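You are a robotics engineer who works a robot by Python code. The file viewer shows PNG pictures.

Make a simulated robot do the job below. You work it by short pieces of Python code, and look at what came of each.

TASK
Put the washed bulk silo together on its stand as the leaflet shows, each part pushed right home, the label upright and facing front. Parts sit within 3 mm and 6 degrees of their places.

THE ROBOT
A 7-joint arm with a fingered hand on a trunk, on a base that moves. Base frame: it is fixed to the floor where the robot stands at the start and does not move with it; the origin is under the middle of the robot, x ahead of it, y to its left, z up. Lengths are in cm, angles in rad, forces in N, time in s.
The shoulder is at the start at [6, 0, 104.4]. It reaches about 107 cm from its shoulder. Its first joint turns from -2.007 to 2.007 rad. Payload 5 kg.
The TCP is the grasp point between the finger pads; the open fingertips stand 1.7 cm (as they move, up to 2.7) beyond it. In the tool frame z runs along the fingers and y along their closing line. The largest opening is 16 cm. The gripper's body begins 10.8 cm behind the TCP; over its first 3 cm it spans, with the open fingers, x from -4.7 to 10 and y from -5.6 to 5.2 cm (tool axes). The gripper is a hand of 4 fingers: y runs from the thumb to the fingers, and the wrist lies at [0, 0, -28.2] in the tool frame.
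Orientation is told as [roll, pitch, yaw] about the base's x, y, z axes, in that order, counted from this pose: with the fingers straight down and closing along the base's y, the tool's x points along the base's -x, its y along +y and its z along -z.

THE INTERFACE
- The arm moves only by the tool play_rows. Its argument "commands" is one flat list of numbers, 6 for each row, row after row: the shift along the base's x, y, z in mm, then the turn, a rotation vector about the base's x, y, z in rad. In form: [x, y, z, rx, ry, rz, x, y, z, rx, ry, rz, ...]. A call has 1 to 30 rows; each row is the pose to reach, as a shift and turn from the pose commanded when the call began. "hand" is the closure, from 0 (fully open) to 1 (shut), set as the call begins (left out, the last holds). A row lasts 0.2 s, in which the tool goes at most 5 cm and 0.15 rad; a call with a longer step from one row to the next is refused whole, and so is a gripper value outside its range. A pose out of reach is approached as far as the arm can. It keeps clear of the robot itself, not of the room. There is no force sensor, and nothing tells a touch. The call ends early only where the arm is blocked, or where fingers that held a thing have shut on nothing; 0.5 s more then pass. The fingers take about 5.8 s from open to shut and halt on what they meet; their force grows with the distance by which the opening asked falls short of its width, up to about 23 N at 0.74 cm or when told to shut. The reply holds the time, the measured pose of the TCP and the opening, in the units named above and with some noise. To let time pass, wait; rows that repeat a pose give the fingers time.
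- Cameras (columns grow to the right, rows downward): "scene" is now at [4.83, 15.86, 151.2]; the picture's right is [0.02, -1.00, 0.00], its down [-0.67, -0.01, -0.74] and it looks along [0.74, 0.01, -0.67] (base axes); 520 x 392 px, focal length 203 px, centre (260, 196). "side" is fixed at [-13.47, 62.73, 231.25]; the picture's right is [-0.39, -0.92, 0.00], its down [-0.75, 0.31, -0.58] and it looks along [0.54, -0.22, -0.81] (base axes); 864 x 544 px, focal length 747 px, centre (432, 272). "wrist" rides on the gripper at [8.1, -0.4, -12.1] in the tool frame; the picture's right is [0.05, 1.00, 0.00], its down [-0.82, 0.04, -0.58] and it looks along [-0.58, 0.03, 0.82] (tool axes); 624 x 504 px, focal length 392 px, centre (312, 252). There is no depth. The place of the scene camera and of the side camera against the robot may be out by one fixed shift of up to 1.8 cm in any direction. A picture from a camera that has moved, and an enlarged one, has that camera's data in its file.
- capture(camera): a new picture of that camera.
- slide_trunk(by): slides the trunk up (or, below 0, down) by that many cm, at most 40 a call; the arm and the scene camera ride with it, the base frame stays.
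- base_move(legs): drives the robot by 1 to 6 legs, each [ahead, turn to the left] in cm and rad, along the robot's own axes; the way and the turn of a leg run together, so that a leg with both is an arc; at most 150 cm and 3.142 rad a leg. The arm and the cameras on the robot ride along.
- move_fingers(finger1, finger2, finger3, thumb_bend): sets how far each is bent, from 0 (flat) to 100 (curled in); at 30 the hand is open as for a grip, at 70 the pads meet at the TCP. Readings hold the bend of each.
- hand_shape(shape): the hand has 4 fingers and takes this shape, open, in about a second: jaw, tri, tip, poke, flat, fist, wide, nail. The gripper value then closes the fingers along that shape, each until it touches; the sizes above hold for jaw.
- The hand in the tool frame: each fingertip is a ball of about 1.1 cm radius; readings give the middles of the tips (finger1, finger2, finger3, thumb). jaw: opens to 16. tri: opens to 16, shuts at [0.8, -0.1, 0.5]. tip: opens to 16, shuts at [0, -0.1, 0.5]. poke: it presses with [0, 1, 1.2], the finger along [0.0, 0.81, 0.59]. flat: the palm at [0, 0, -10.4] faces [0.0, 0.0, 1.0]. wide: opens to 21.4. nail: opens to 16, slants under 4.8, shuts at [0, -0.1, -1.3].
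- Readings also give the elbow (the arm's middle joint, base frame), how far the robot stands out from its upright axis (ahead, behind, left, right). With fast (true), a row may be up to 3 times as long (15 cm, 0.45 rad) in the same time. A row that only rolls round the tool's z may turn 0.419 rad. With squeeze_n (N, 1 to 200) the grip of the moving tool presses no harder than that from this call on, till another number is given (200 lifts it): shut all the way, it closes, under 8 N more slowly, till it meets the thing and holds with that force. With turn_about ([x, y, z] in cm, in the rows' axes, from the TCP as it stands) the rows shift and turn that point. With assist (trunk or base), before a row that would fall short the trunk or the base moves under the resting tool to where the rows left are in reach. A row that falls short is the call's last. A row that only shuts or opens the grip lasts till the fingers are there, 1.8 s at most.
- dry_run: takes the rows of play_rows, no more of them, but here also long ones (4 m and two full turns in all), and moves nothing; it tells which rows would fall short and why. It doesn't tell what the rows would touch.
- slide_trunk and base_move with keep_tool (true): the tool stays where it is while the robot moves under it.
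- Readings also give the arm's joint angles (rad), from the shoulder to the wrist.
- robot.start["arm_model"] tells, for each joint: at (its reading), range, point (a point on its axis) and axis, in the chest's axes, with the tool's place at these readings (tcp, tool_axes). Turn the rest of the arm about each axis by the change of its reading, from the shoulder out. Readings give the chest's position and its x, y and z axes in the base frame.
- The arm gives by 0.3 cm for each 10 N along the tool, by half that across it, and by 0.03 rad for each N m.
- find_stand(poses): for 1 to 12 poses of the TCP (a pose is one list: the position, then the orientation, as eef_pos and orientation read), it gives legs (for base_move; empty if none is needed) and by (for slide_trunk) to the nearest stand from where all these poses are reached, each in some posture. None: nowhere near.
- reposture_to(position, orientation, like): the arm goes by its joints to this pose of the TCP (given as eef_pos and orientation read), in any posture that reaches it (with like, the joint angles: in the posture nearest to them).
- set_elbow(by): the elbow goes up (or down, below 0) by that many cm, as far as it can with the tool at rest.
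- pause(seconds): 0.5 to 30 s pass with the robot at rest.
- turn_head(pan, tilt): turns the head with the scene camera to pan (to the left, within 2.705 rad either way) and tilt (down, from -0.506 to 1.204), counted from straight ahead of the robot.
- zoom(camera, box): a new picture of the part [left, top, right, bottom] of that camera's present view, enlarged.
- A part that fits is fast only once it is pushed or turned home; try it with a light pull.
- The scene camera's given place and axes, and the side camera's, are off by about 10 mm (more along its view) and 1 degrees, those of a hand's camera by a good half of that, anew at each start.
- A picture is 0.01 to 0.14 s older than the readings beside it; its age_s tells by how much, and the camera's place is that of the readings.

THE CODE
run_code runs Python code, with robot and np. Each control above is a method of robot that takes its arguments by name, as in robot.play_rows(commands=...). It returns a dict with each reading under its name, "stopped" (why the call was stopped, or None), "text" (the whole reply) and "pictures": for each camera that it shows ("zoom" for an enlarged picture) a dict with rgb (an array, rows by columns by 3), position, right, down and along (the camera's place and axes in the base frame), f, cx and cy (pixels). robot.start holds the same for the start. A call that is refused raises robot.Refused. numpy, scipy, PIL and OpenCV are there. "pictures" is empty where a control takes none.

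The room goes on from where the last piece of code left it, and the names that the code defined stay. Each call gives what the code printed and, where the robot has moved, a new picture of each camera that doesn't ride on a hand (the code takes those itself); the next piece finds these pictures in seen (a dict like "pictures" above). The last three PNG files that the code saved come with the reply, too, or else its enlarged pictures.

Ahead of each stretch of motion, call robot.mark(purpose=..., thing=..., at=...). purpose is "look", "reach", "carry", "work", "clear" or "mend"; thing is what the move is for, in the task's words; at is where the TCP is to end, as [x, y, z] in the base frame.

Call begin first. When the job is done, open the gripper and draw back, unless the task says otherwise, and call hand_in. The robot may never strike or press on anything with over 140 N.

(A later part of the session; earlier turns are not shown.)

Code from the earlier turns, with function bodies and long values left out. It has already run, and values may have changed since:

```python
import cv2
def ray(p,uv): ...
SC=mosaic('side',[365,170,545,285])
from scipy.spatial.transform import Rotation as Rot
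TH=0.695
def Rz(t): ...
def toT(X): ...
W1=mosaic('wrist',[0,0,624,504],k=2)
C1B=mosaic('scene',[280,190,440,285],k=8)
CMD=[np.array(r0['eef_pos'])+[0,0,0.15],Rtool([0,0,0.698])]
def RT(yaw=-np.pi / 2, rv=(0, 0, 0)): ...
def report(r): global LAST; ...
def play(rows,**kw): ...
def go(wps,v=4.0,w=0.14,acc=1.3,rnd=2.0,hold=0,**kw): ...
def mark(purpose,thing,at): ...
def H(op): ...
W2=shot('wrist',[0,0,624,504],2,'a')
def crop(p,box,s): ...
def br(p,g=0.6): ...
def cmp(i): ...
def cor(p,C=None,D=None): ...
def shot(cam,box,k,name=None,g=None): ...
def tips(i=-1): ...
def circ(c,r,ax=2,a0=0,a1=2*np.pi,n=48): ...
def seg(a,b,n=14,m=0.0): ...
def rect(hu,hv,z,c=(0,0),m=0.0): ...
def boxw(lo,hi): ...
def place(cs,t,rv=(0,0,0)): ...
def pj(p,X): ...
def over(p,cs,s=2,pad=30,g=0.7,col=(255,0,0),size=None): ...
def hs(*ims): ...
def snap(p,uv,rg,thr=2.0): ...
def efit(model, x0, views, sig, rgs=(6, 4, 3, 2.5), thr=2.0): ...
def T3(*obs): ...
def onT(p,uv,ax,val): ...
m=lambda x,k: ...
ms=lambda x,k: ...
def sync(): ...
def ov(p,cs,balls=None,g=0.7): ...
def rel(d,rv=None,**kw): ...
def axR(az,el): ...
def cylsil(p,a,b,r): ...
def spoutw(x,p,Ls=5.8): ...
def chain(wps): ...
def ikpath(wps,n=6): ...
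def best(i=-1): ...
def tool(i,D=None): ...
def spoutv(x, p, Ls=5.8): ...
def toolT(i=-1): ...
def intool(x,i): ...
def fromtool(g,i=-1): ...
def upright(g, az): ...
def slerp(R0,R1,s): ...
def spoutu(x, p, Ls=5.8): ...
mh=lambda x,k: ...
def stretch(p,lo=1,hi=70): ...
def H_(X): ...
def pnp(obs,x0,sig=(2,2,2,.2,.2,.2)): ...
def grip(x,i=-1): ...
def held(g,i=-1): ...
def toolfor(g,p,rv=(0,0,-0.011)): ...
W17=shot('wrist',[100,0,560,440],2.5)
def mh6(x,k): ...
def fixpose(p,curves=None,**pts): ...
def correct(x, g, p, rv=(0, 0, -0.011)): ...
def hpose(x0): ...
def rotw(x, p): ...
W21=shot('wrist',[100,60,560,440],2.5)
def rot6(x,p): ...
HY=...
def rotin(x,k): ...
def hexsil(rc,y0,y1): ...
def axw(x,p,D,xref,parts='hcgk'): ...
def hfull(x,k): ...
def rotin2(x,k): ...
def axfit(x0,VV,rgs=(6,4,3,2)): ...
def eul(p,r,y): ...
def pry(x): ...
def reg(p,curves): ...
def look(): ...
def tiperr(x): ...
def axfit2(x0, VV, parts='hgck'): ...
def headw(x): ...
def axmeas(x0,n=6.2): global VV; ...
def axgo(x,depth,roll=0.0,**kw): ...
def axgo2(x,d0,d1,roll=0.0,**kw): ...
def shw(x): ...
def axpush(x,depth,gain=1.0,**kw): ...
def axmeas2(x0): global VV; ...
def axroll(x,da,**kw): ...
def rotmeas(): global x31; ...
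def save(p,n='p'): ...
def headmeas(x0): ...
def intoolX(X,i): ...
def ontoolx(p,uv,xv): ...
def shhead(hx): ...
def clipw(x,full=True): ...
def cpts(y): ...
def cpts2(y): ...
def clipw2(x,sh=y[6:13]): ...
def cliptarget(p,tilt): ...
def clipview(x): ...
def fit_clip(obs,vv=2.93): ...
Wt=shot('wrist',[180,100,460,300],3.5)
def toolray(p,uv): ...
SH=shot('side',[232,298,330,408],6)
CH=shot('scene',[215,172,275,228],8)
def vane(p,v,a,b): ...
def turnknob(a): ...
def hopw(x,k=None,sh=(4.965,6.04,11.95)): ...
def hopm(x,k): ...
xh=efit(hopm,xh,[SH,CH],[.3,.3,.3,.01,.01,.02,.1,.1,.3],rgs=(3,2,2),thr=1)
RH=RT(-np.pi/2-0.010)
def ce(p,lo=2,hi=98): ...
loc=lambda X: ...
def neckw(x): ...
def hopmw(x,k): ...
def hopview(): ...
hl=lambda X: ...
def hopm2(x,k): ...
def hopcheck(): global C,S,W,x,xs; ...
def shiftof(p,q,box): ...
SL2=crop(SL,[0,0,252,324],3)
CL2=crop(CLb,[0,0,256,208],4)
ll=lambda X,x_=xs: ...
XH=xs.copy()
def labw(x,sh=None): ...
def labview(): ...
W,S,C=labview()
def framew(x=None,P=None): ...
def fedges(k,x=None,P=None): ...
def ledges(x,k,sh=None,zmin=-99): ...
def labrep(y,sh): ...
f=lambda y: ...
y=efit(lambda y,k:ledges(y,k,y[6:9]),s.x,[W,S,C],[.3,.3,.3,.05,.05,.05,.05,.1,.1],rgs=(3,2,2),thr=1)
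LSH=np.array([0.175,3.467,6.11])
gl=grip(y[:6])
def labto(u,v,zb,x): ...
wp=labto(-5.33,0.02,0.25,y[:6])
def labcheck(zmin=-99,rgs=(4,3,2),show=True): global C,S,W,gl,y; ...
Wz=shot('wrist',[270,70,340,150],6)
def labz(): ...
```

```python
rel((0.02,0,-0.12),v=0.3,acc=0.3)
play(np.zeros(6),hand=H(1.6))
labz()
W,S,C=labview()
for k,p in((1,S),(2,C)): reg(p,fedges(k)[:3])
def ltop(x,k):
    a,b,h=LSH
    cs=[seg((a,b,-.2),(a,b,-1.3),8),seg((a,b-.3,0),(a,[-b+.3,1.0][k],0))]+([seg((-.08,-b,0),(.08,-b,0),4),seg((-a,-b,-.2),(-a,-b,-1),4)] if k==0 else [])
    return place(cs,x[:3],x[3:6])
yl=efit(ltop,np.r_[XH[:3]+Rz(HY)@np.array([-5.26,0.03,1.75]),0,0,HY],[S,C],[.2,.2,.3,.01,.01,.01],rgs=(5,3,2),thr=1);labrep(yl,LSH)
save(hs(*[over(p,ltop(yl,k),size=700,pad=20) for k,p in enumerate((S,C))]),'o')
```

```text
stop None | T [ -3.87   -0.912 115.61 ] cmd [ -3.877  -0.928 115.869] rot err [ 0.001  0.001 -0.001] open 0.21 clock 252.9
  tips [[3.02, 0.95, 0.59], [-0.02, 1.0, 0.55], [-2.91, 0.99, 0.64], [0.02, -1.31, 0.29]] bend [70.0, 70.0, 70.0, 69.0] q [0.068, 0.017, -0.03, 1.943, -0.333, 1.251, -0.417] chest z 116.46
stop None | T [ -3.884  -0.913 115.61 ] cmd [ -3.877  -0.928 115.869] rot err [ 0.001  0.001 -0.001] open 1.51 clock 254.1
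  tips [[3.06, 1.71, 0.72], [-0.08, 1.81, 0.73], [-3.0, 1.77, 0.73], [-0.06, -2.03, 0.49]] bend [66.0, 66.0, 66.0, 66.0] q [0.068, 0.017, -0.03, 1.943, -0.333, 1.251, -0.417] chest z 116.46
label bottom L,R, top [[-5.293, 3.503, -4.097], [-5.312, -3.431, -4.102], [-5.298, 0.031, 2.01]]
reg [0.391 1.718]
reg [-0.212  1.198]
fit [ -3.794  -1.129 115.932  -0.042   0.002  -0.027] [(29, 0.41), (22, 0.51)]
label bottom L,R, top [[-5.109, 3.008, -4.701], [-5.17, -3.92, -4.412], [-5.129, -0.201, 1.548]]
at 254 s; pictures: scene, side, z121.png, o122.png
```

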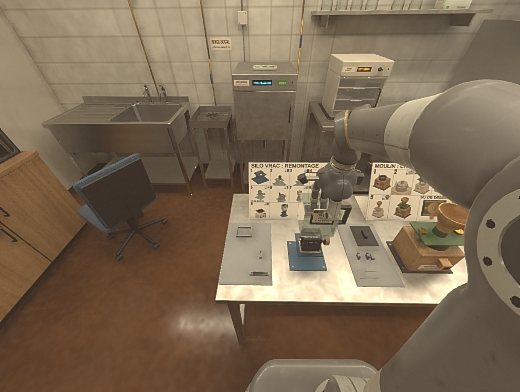

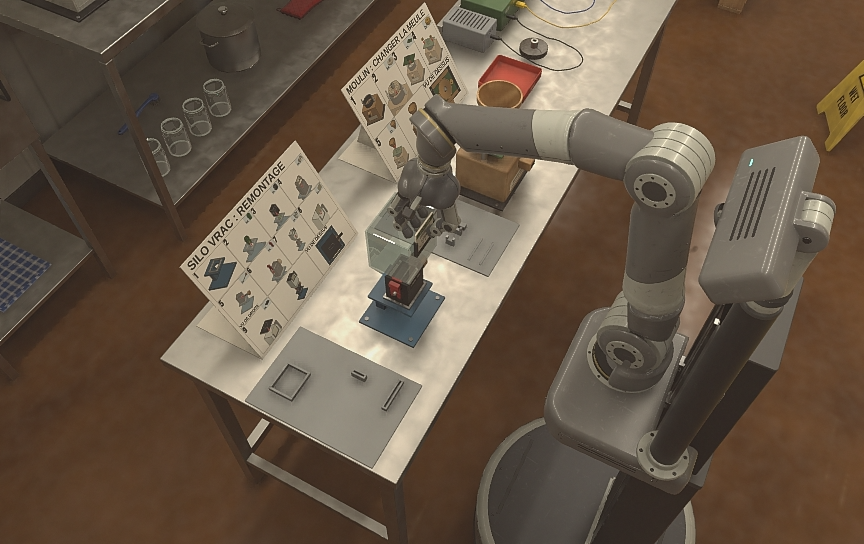

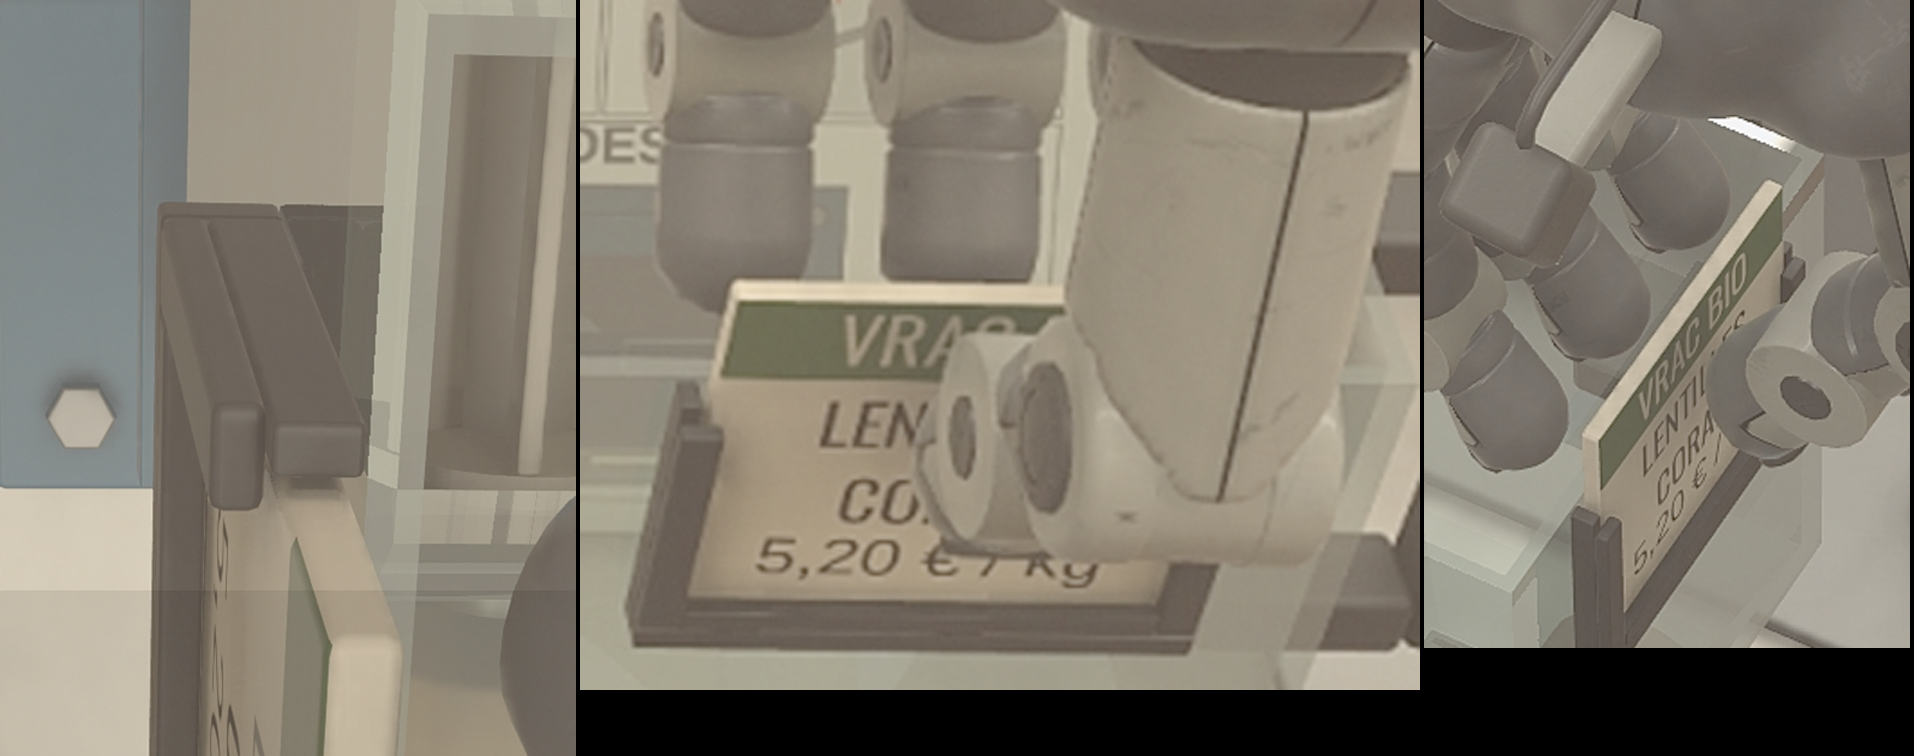

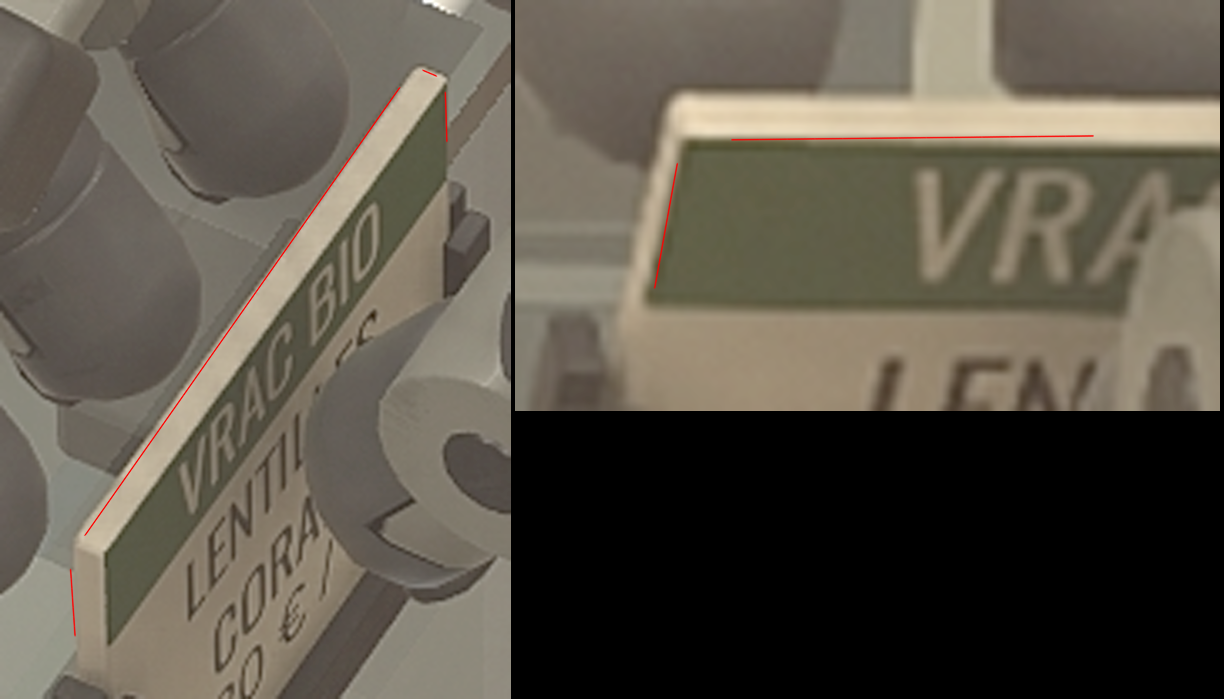

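```python
Sl0=shot('side',[400,195,445,265],6);Cl0=shot('scene',[300,195,350,230],8)
rel((0,0,0.7),v=0.6,acc=0.5)
play(np.zeros(6),hand=1.0,squeeze_n=12)
print([toT(t) for t in tips()],toolT()[0])
def labshift():
    s_=shot('side',[400,195,445,265],6);c_=shot('scene',[300,195,350,230],8)
    P=place([np.array([[-5.43,3.0,1.3],[-5.43,3.0,2.3],[-5.4,3.8,-4.6]])],XH[:3],XH[3:])[0];uv=pj(Sl0,P);a,b=uv[0].astype(int);c,d=uv[2].astype(int)
    print('px/cm',uv[1]-uv[0],'label',shiftof(Sl0,s_,(a-12,b-10,a+12,b+22)),'frame',shiftof(Sl0,s_,(c-20,d-35,c+25,d+15)));return s_
labshift()
rel((0,0,-0.62),v=0.2,acc=0.2,hold=1);print([toT(t) for t in tips()],toolT()[0],LAST['chest axes'][0][2])
labshift();labz()
```

```text
stop None | T [ -3.857  -0.819 116.41 ] cmd [ -3.877  -0.928 116.569] rot err [ 0.001  0.001 -0.001] open 1.52 clock 255.0
  tips [[3.06, 1.71, 0.72], [-0.08, 1.81, 0.73], [-3.0, 1.77, 0.73], [-0.06, -2.03, 0.49]] bend [66.0, 66.0, 66.0, 66.0] q [0.068, 0.012, -0.028, 1.93, -0.342, 1.274, -0.422] chest z 116.46
stop None | T [ -3.857  -0.819 116.37 ] cmd [ -3.877  -0.928 116.569] rot err [ 0.001  0.001 -0.001] open 0.01 clock 256.1
  tips [[2.98, 0.97, 0.63], [0.03, 0.92, 0.69], [-2.93, 1.02, 0.66], [0.02, -1.29, 0.31]] bend [70.0, 70.0, 70.0, 70.0] q [0.068, 0.012, -0.028, 1.93, -0.342, 1.274, -0.422] chest z 116.46
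[array([ -2.782,   2.094, 115.989]), array([ -2.914,  -0.853, 115.914]), array([ -2.908,  -3.815, 115.946]), array([ -5.152,  -0.796, 116.03 ])] [ -3.909  -0.855 116.49 ]
px/cm [ -0.577 -19.2  ] label [-0.264 -0.002] frame [-0.023 -0.005]
stop None | T [ -3.892  -0.985 116.43 ] cmd [ -3.877  -0.928 115.949] rot err [ 0.003  0.    -0.001] open 0.01 clock 257.5
  tips [[3.03, 0.89, 0.74], [0.02, 0.86, 0.59], [-2.98, 0.9, 0.64], [0.02, -1.29, 0.31]] bend [70.0, 70.0, 70.0, 70.0] q [0.068, 0.014, -0.028, 1.932, -0.335, 1.264, -0.422] chest z 116.47
[array([ -2.807,   2.167, 115.802]), array([ -2.944,  -0.841, 115.933]), array([ -2.987,  -3.841, 115.873]), array([ -5.111,  -0.777, 115.948])] [ -3.87   -0.836 116.413] 0.0005
px/cm [ -0.577 -19.2  ] label [-0.406 -0.385] frame [ 0.538 -0.091]
label bottom L,R, top [[-5.197, 3.621, -3.446], [-5.211, -3.313, -3.46], [-5.22, 0.142, 2.657]]
at 258 s; pictures: scene, side, z123.png
```

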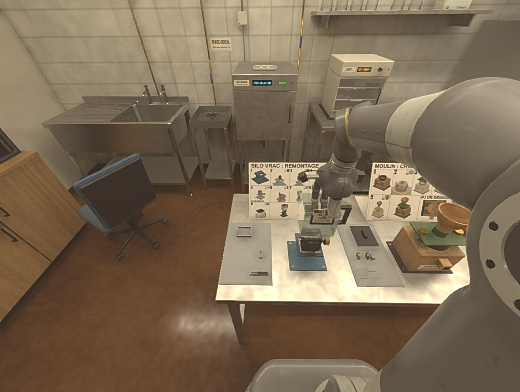

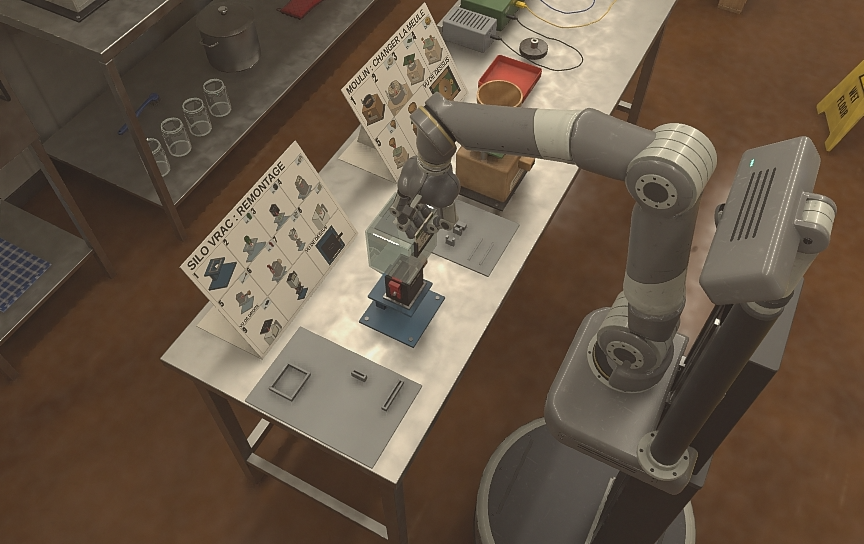

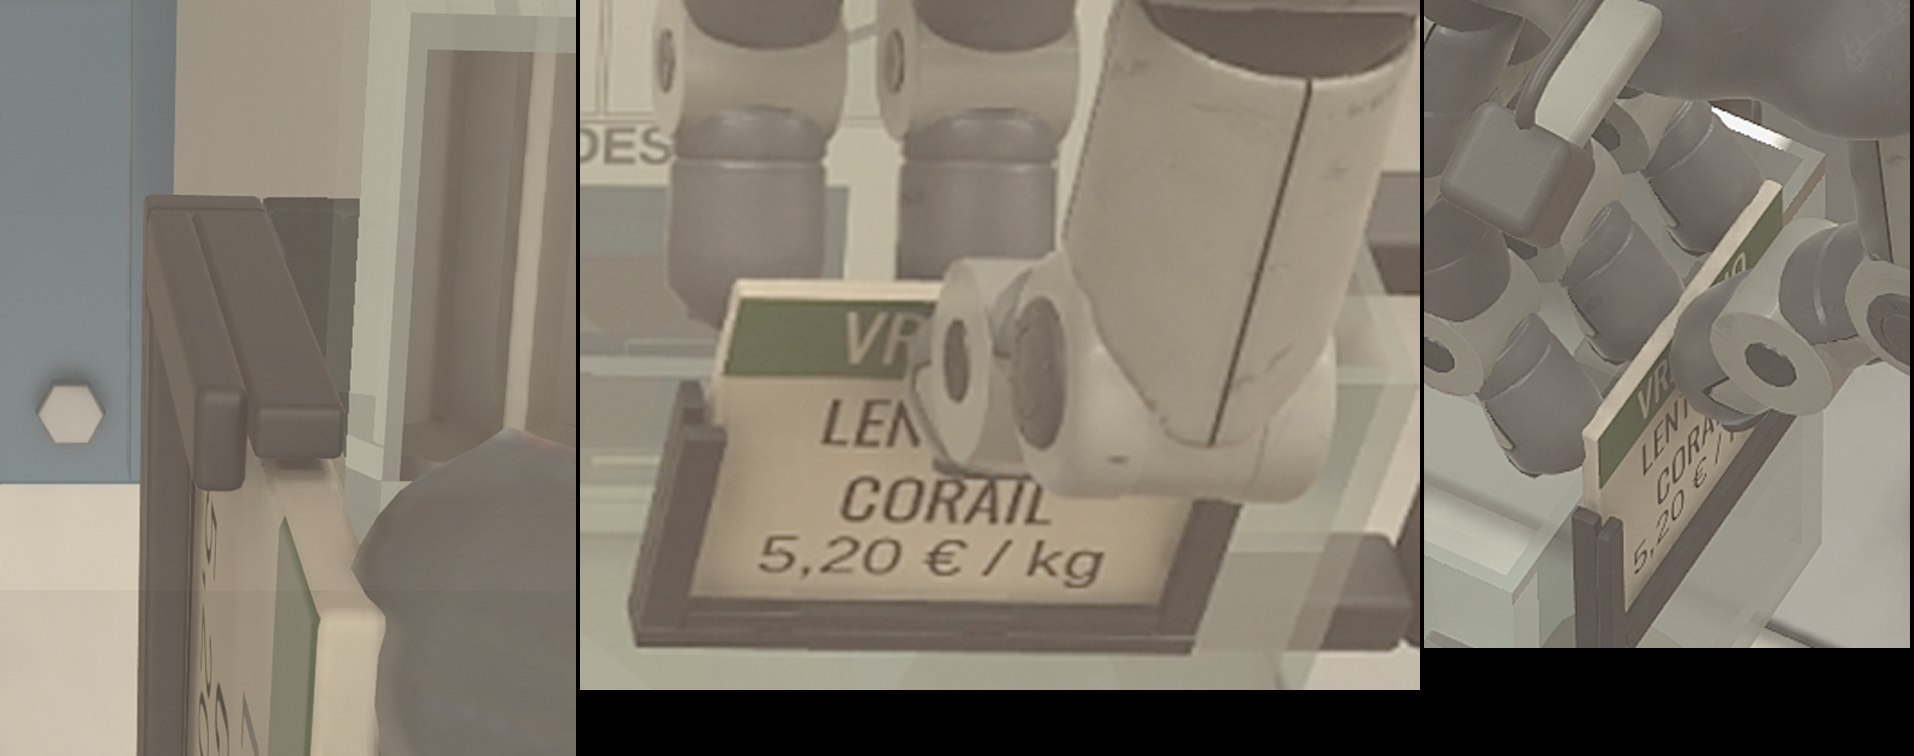

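```python
A1=crop(SH,[300,220,500,500],3.2);A2=crop(CH,[100,165,290,265],5)
save(hs(br(A1,.5),br(A2,.5)),'f')
W,S,C=labview()
for k,p in((1,S),(2,C)): reg(p,fedges(k)[:3])
yl=efit(ltop,np.r_[XH[:3]+Rz(HY)@np.array([-5.26,0.03,2.01]),0,0,HY],[S,C],[.2,.2,.3,.003,.003,.003],rgs=(3,2,2),thr=1);labrep(yl,LSH)
save(hs(*[over(p,ltop(yl,k)+framew(),size=700,pad=20) for k,p in enumerate((S,C))]),'o')
```

```text
reg [1.091 1.559]
reg [-0.016  1.332]
fit [ -3.912  -0.95  116.345   0.001  -0.     -0.02 ] [(30, 0.24), (22, 0.12)]
label bottom L,R, top [[-5.244, 3.446, -4.146], [-5.257, -3.488, -4.151], [-5.25, -0.025, 1.962]]
at 258 s; pictures: f124.png, o125.png
```

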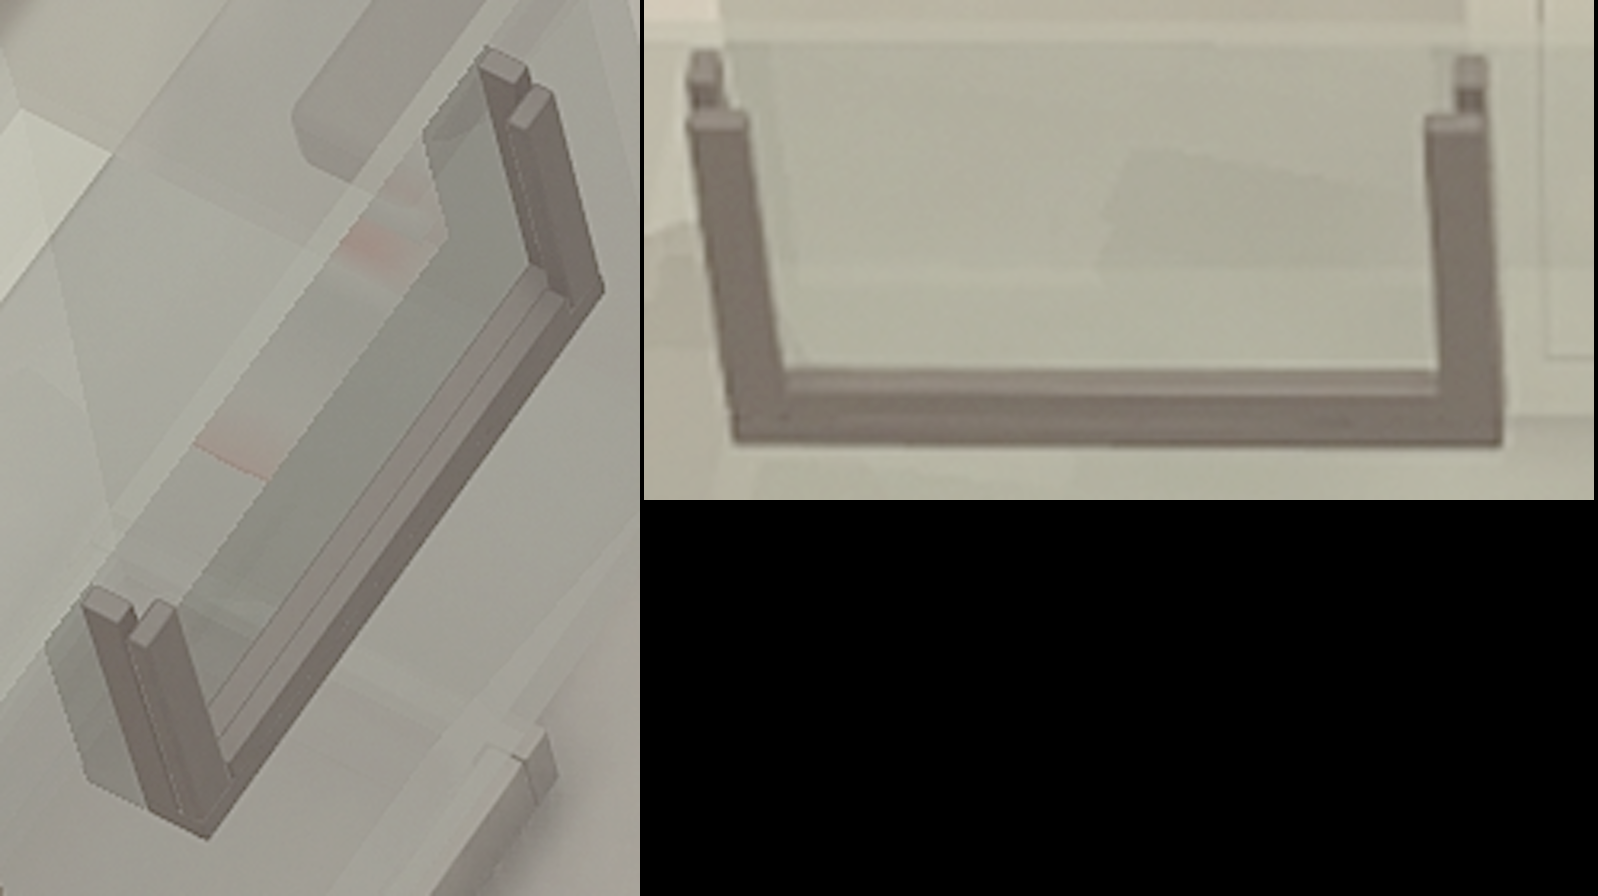

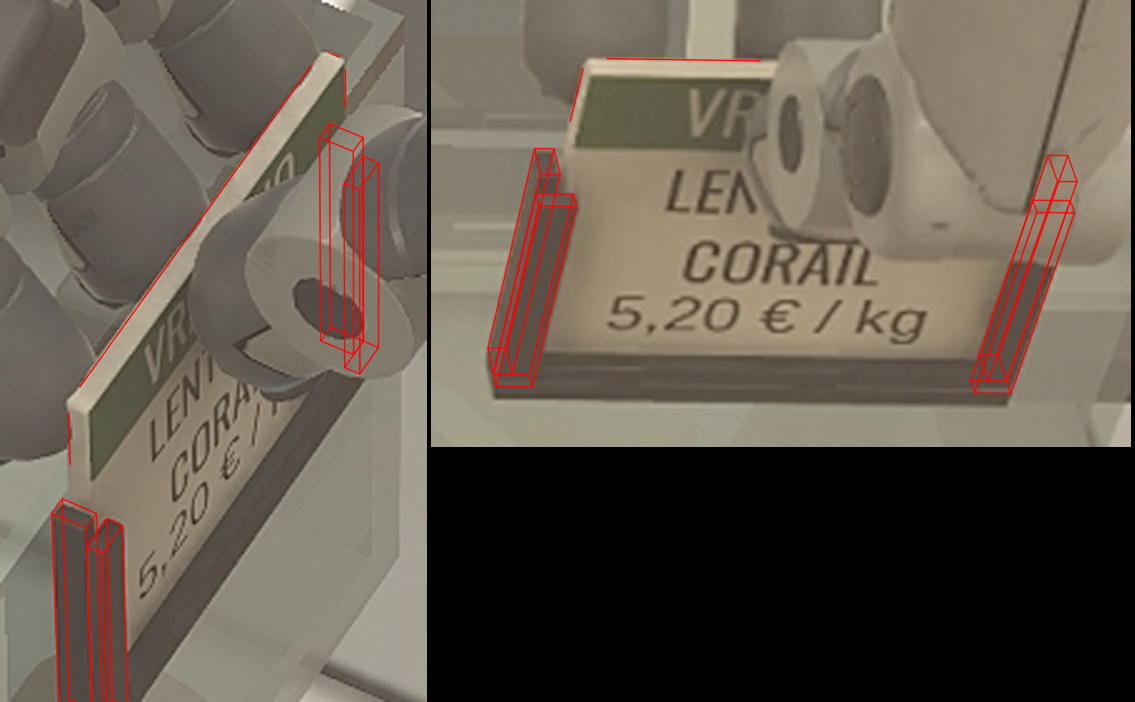

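```python
def onloc(p,uv,x_,ax,val):
    o,d=ray(cor(p),uv);o=(toT(o)-x_[:3])@Rz(x_[5]);d=d@Rz(TH)@Rz(x_[5]);return (o+d*(val-o[ax])/d[ax]).round(3)
print('post top back',onloc(A1,(80,603),xh,0,-5.0),onloc(A1,(487,45),xh,0,-5.0),onloc(A2,(60,50),xh,0,-5.0),'rim',onloc(A2,(450,43),xh,0,-5.0))
print('floor at wall',onloc(A1,(530,263),xh,0,-5.0),onloc(A1,(212,708),xh,0,-5.0),onloc(A2,(450,370),xh,0,-5.0))
print('strip top front',onloc(A1,(566,300),xh,0,-5.76),onloc(A1,(228,768),xh,0,-5.76),onloc(A2,(450,395),xh,0,-5.76))
print('strip top back',onloc(A1,(548,290),xh,0,-5.52),onloc(A1,(222,738),xh,0,-5.52))
print('bottom front',onloc(A1,(207,840),xh,0,-5.76),onloc(A1,(605,292),xh,0,-5.76),onloc(A2,(450,445),xh,0,-5.76),'back',onloc(A1,(147,810),xh,0,-5.0))
print('label on mat: top',onT(SL2,(181,603),1,23.54),onT(SL2,(473,141),1,16.61),' holder foot',onT(SL2,(261,895),2,80.45),onT(CL2,(184,561),2,80.45))
Cz=shot('scene',[308,206,336,226],8);Sz=shot('side',[408,215,436,255],6)
save(hs(br(crop(Cz,[0,0,224,160],5),.5),br(crop(Sz,[0,0,168,240],3.4),.5)),'z')
Lz=shot('side',[300,195,350,240],6);Lr=cv2.warpAffine(Lz['rgb'],cv2.getRotationMatrix2D((150,135),-48,1)*3,(900,810),flags=cv2.INTER_CUBIC)
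Lc=shot('scene',[250,200,300,220],8)
save(hs(Lr,crop(Lc,[0,0,400,160],2.5)['rgb']),'l')
```

```text
post top back [-5.     3.822 -0.104] [-5.    -3.789 -0.01 ] [-5.     3.733 -0.14 ] rim [-5.    -0.051 -0.02 ]
floor at wall [-5.    -3.592 -4.339] [-5.     2.551 -4.468] [-5.     0.288 -4.363]
strip top front [-5.76  -3.241 -3.982] [-5.76   3.239 -4.012] [-5.76   0.185 -3.983]
strip top back [-5.52  -3.25  -3.977] [-5.52   2.989 -3.964]
bottom front [-5.76   3.81  -4.687] [-5.76  -3.836 -4.719] [-5.76   0.239 -4.671] back [-5.     3.823 -4.666]
label on mat: top [-6.564 23.54  86.628] [-6.666 16.61  86.76 ]  holder foot [-7.55  23.965 80.45 ] [-7.549 24.092 80.45 ]
at 258 s; pictures: z126.png, l127.png
```

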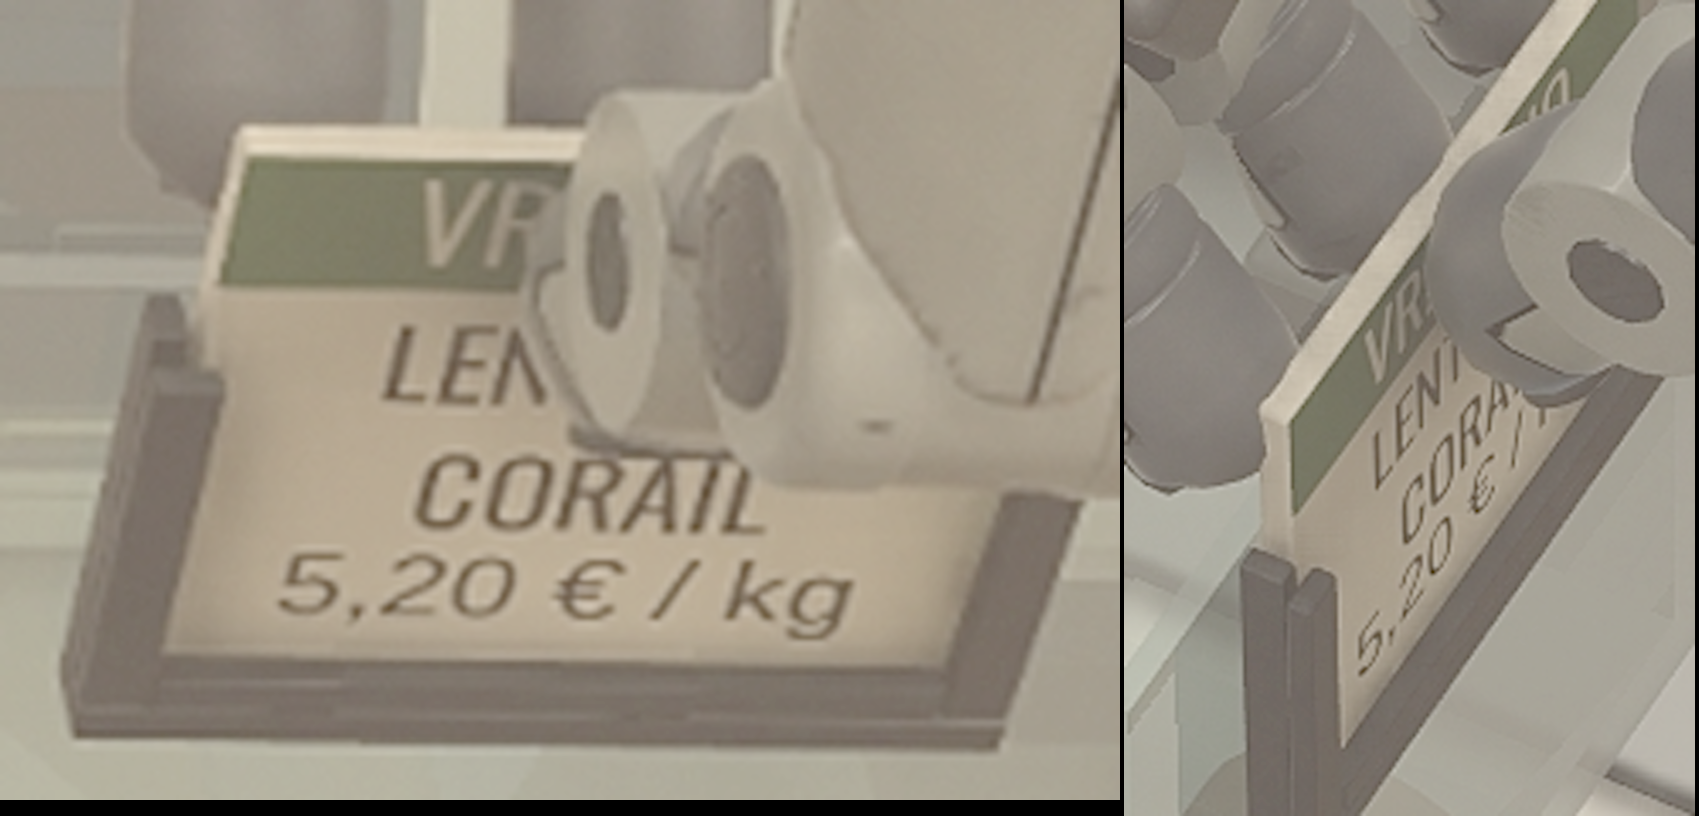

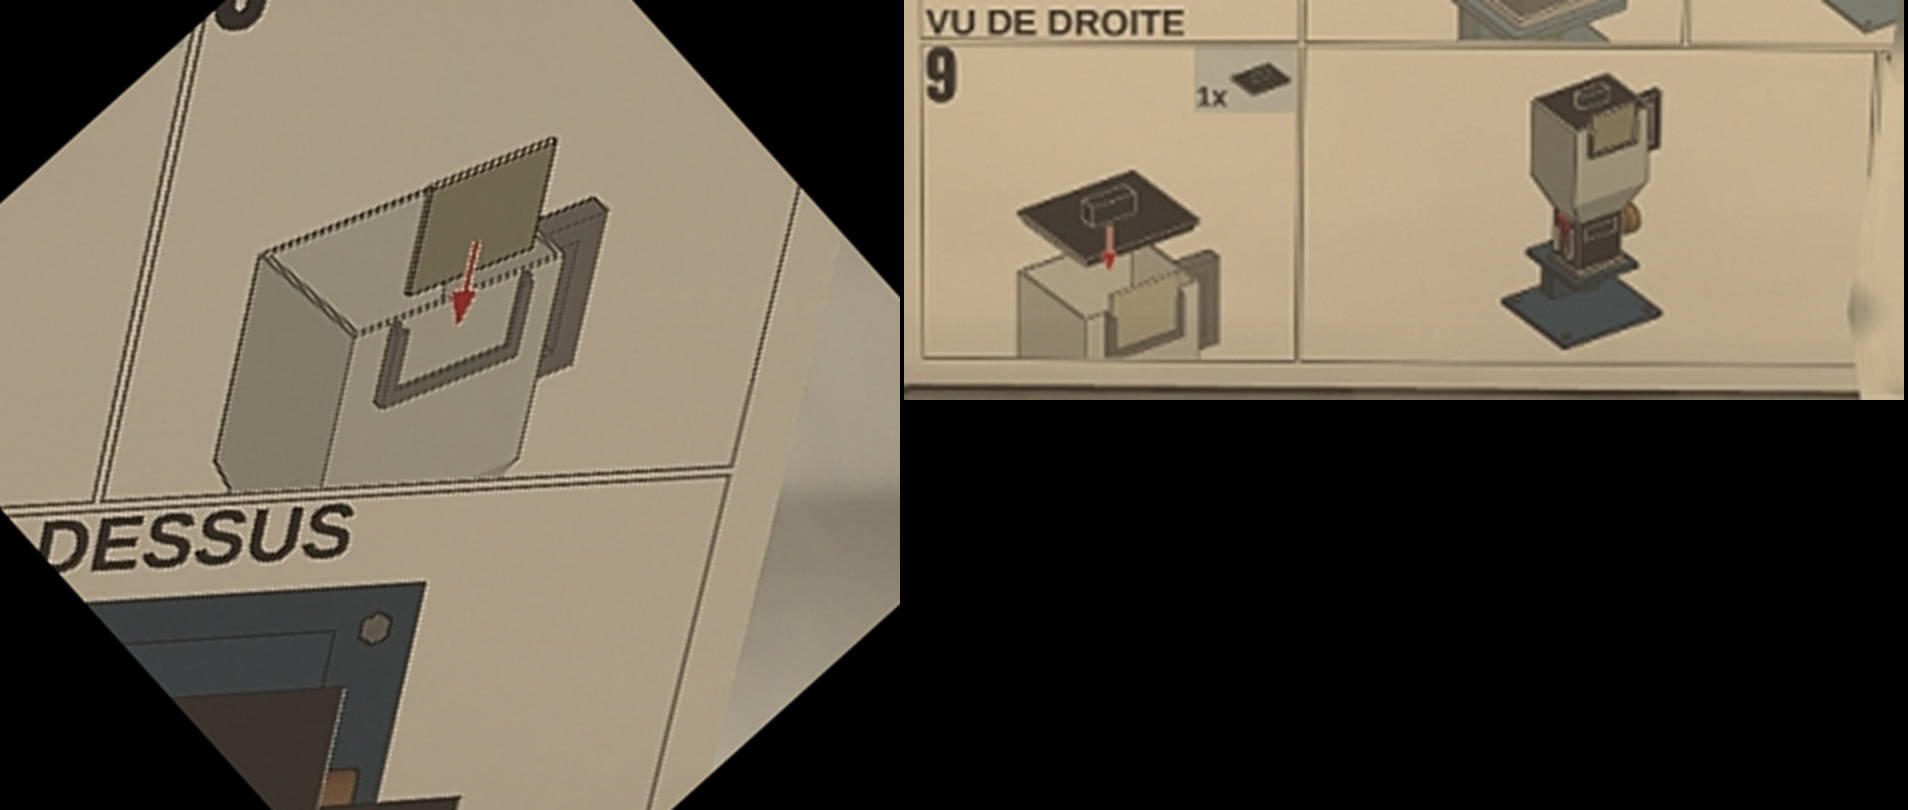

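```python
mark('clear','label',toT(CMD[0])+(0,0,5))
rel((0,0,0.45),v=0.4,acc=0.4)
play(np.zeros(6),hand=H(2.5),squeeze_n=200)
labshift()
LID0=np.r_[12.5,-30.6,81.5,0,0,-0.011]
def lidw(x,sh=(6,5,.4,2.2,.8,2.0)):
    a,b,t,ka,kb,kh=sh
    return place(boxw((-a,-b,-t),(a,b,0))+boxw((-ka,-kb,0),(ka,kb,kh)),x[:3],x[3:6])
CLd=shot('scene',[340,218,390,252],8)
ims=[over(p,lidw(LID0),size=620,pad=15) for p in(SC,C1B,CLd)];save(hs(*ims),'o')
ims=[]
for n in('W1','W2','W17','W21'):
    try: ims.append(over(globals()[n],lidw(LID0),size=470,pad=15))
    except Exception as e: print(n,e)
save(hs(*ims),'o')
```

```text
stop None | T [ -3.934  -0.989 116.48 ] cmd [ -3.877  -0.928 116.399] rot err [ 0.003  0.001 -0.001] open 0.01 clock 258.3
  tips [[3.03, 0.89, 0.74], [0.02, 0.86, 0.59], [-3.01, 1.02, 0.58], [0.02, -1.29, 0.31]] bend [70.0, 70.0, 70.0, 70.0] q [0.068, 0.012, -0.028, 1.932, -0.337, 1.269, -0.424] chest z 116.45
stop None | T [ -4.093  -0.961 116.24 ] cmd [ -3.877  -0.928 116.399] rot err [ 0.     0.002 -0.001] open 2.37 clock 259.6
  tips [[3.0, 2.25, 0.79], [-0.05, 2.32, 0.58], [-3.05, 2.32, 0.65], [0.11, -2.51, 0.43]] bend [64.0, 64.0, 64.0, 64.0] q [0.068, 0.014, -0.03, 1.936, -0.339, 1.267, -0.422] chest z 116.46
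px/cm [ -0.577 -19.2  ] label [-0.409  0.108] frame [-0.005 -0.014]
at 260 s; pictures: scene, side, o128.png, o129.png
```

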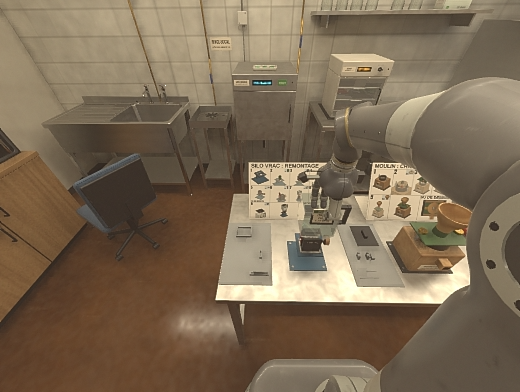

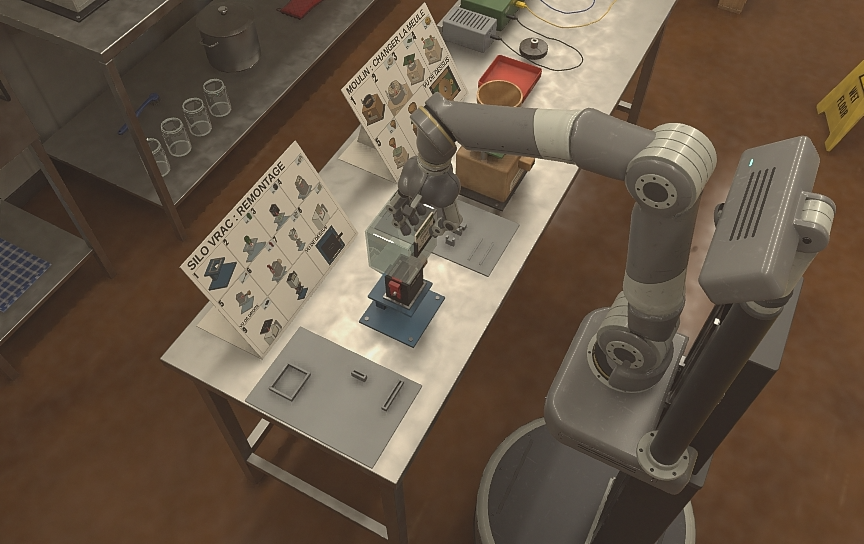

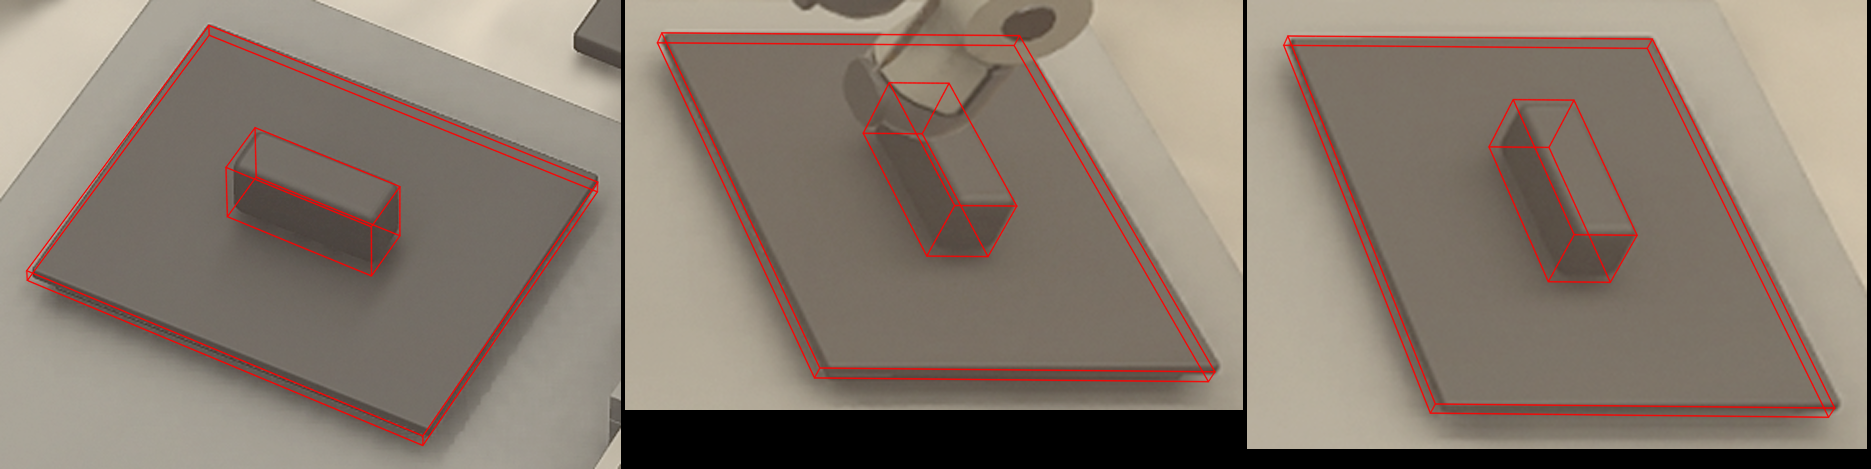

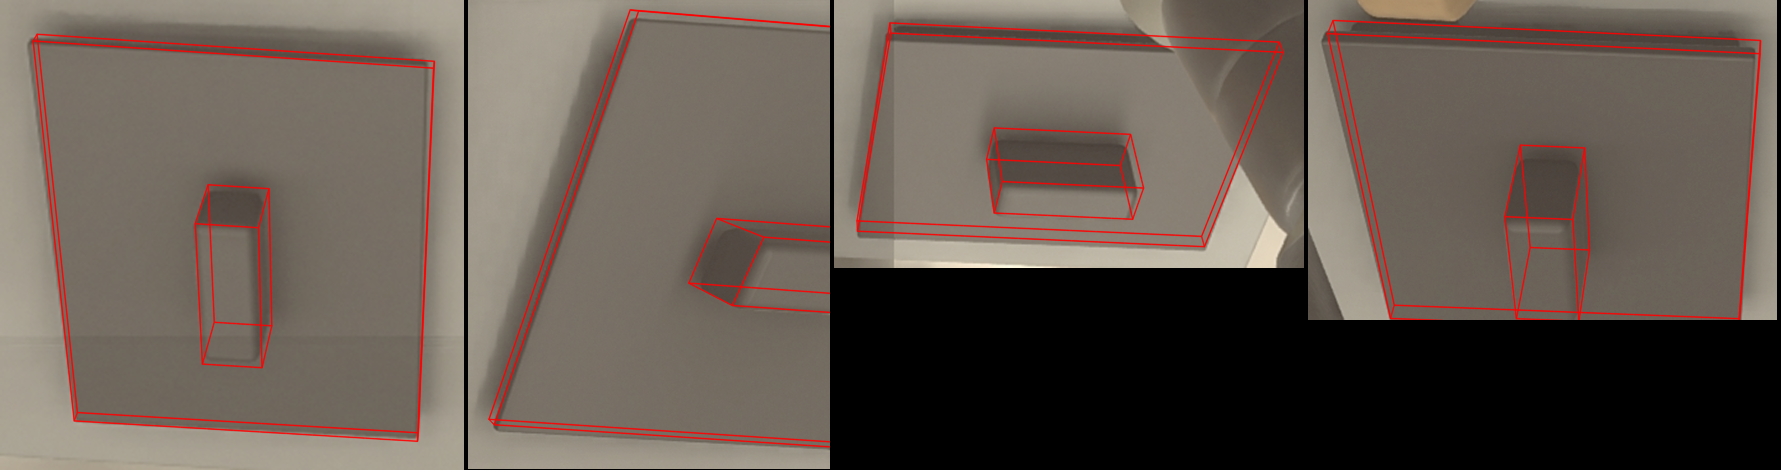

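```python
VL=[SC,C1B,CLd,W1,W2,W17,W21]
def lide(y,k,views=None,sh=None):
    p=(views or VL)[k];a,b,t,ka,kb,kh=y[6:12] if sh is None else sh
    o=(toT(cor(p)['position'])-LIDc[:3])@Rot.from_rotvec(LIDc[3:6]).as_matrix()
    cs=[]
    for i,(ax,s_) in enumerate(((0,-1),(1,1),(0,1),(1,-1))):
        near=o[ax]*s_>(6,5)[ax]
        cs.append(rect(a,b,0,m=.1)[i])
        cs.append(rect(ka,kb,kh,m=.2)[i][::2])
    return place(cs,y[:3],y[3:6])
LIDc=LID0
yl_=efit(lide,np.r_[12.5,-30.62,81.68,0,0,-0.011,6,5,.3,2.1,.75,1.85],VL,[.3,.3,.3,.001,.001,.02,.1,.1,.01,.2,.2,.3],rgs=(5,4,3,2),thr=1)
save(hs(*[over(p,lidw(yl_,yl_[6:]),size=470,pad=15) for p in(SC,CLd,W17,W21)]),'o')
save(hs(over(W21,[lidw(yl_,yl_[6:])[i][::13]+[0,0,0] for i in(8,9)],size=1100,pad=30,g=.5),over(W17,[lidw(yl_,yl_[6:])[i][::13] for i in(9,)],size=600,pad=60,g=.5)),'p')
RD=RT(-0.011);pd_=np.array([yl_[0],yl_[1],yl_[2]+1.95])
chain([((-3.9,-0.9,121),CMD[1]),((5,-24,121),RT(-.7)),((12.5,-30.6,108),RD),(pd_,RD),((12.5,-30.6,110),RD),((8,-22,121),RT(-.7)),((1.3,-1,120),RH)])
```

```text
fit [ 12.415 -30.629  81.701   0.004   0.      0.004   5.949   4.995   0.3     2.024   0.664   1.848] [(84, 0.2), (70, 0.26), (84, 0.26), (84, 0.52), (44, 0.46), (72, 0.29), (62, 0.28)]
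every row is in reach
fingertips at the last pose, as now bent (base frame): [[79.4, 35.0, 119.2], [81.3, 32.7, 119.3], [83.2, 30.4, 119.2], [77.6, 29.7, 119.5]]
at 260 s; pictures: scene, side, o130.png, p131.png
```

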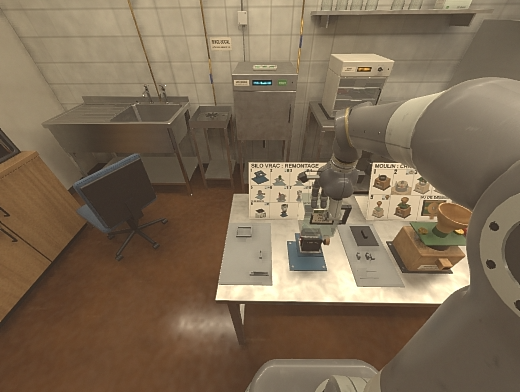

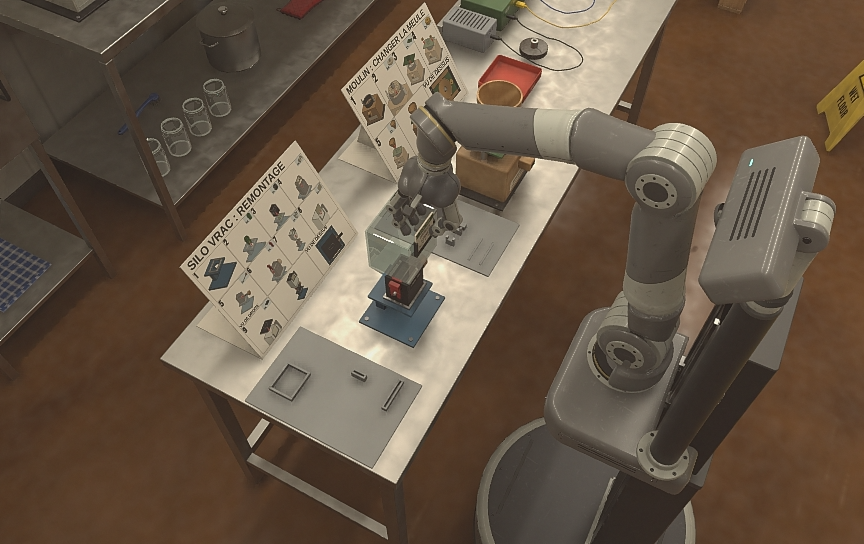

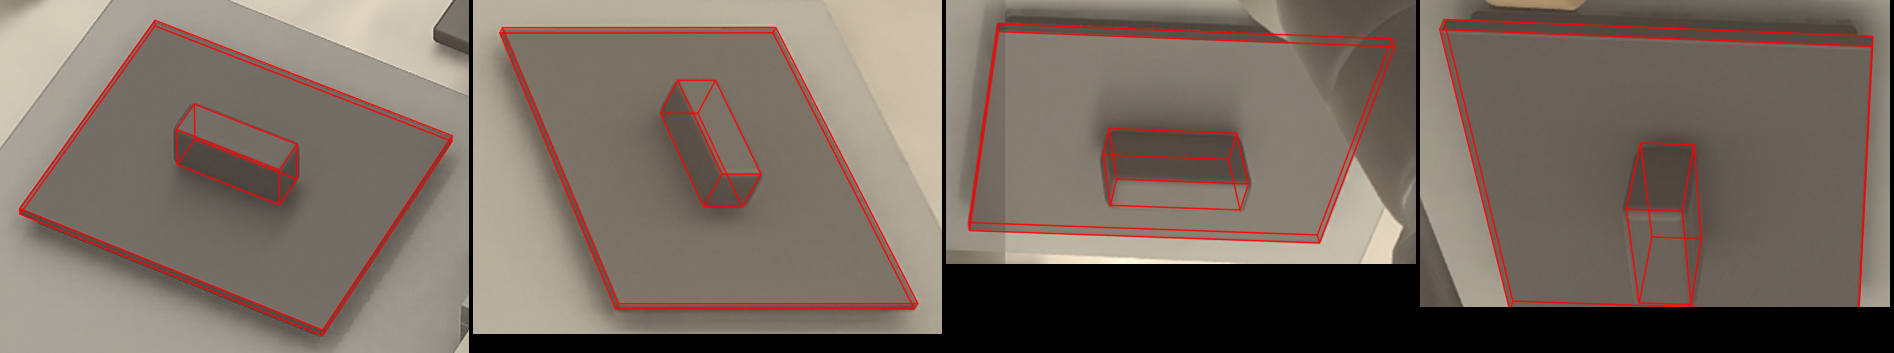

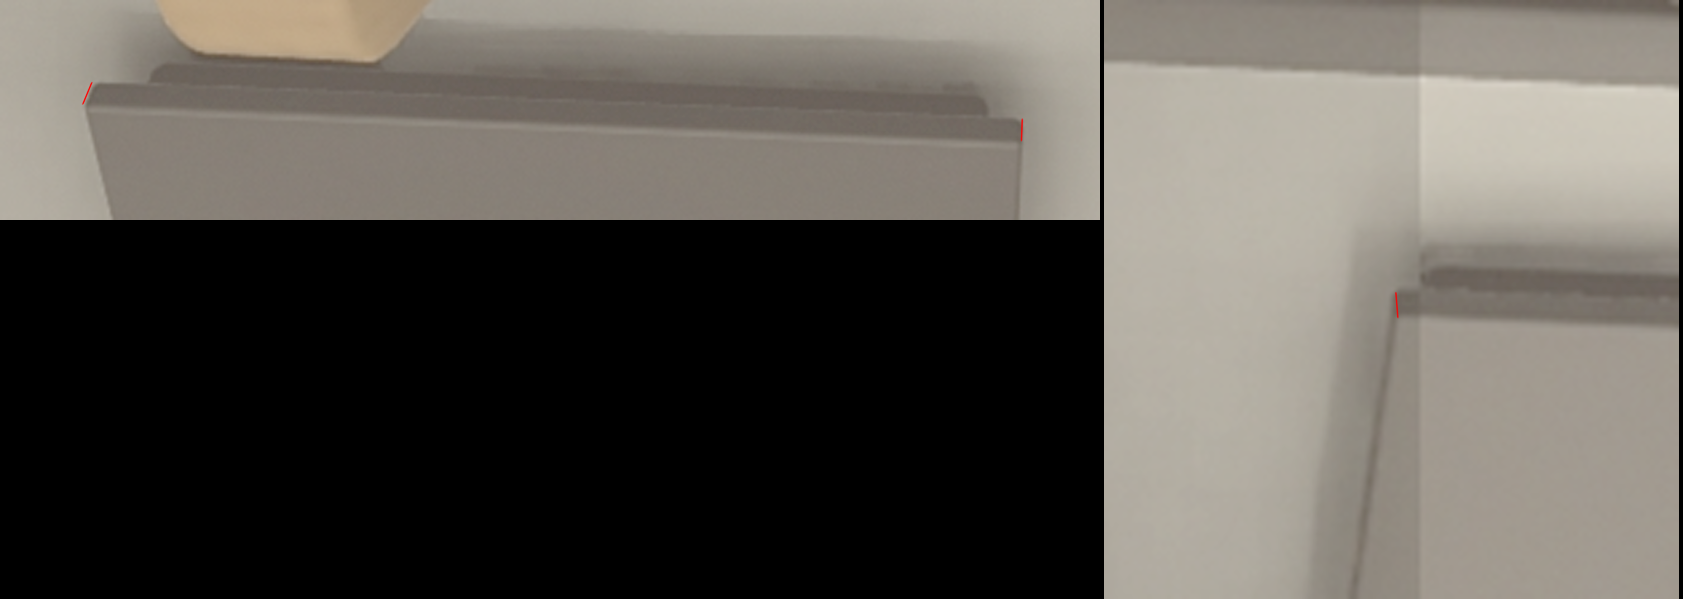

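```python
def atx(uv,xv):
    o,d=toolray(Wt,uv);return (o+d*(xv-o[0])/d[0]).round(2)
print('thumb IP cap (ball y -2.19)',[atx((153,440),xv) for xv in(1.3,1.5)],'rim',atx((22,440),1.3),atx((284,440),1.3))
print('finger DIP cap (ball y 2.35)',[atx((868,463),xv) for xv in(1.1,1.3)],atx((768,463),1.1))
Wv=shot('wrist',[150,150,470,380],3);save(br(Wv,.7),'w')
Sz=shot('side',[395,190,460,255],6);Sz2=crop(Sz,[0,0,390,390],2.4);save(br(Sz2,.7),'s')
```

```text
thumb IP cap (ball y -2.19) [array([ 1.3 , -3.28, -1.78]), array([ 1.5 , -3.21, -2.1 ])] rim [ 1.3  -4.54 -1.9 ] [ 1.3  -2.   -1.65]
finger DIP cap (ball y 2.35) [array([ 1.1 ,  4.08, -1.17]), array([ 1.3 ,  3.96, -1.5 ])] [ 1.1   3.   -1.27]
at 260 s; pictures: w132.png, s133.png
```

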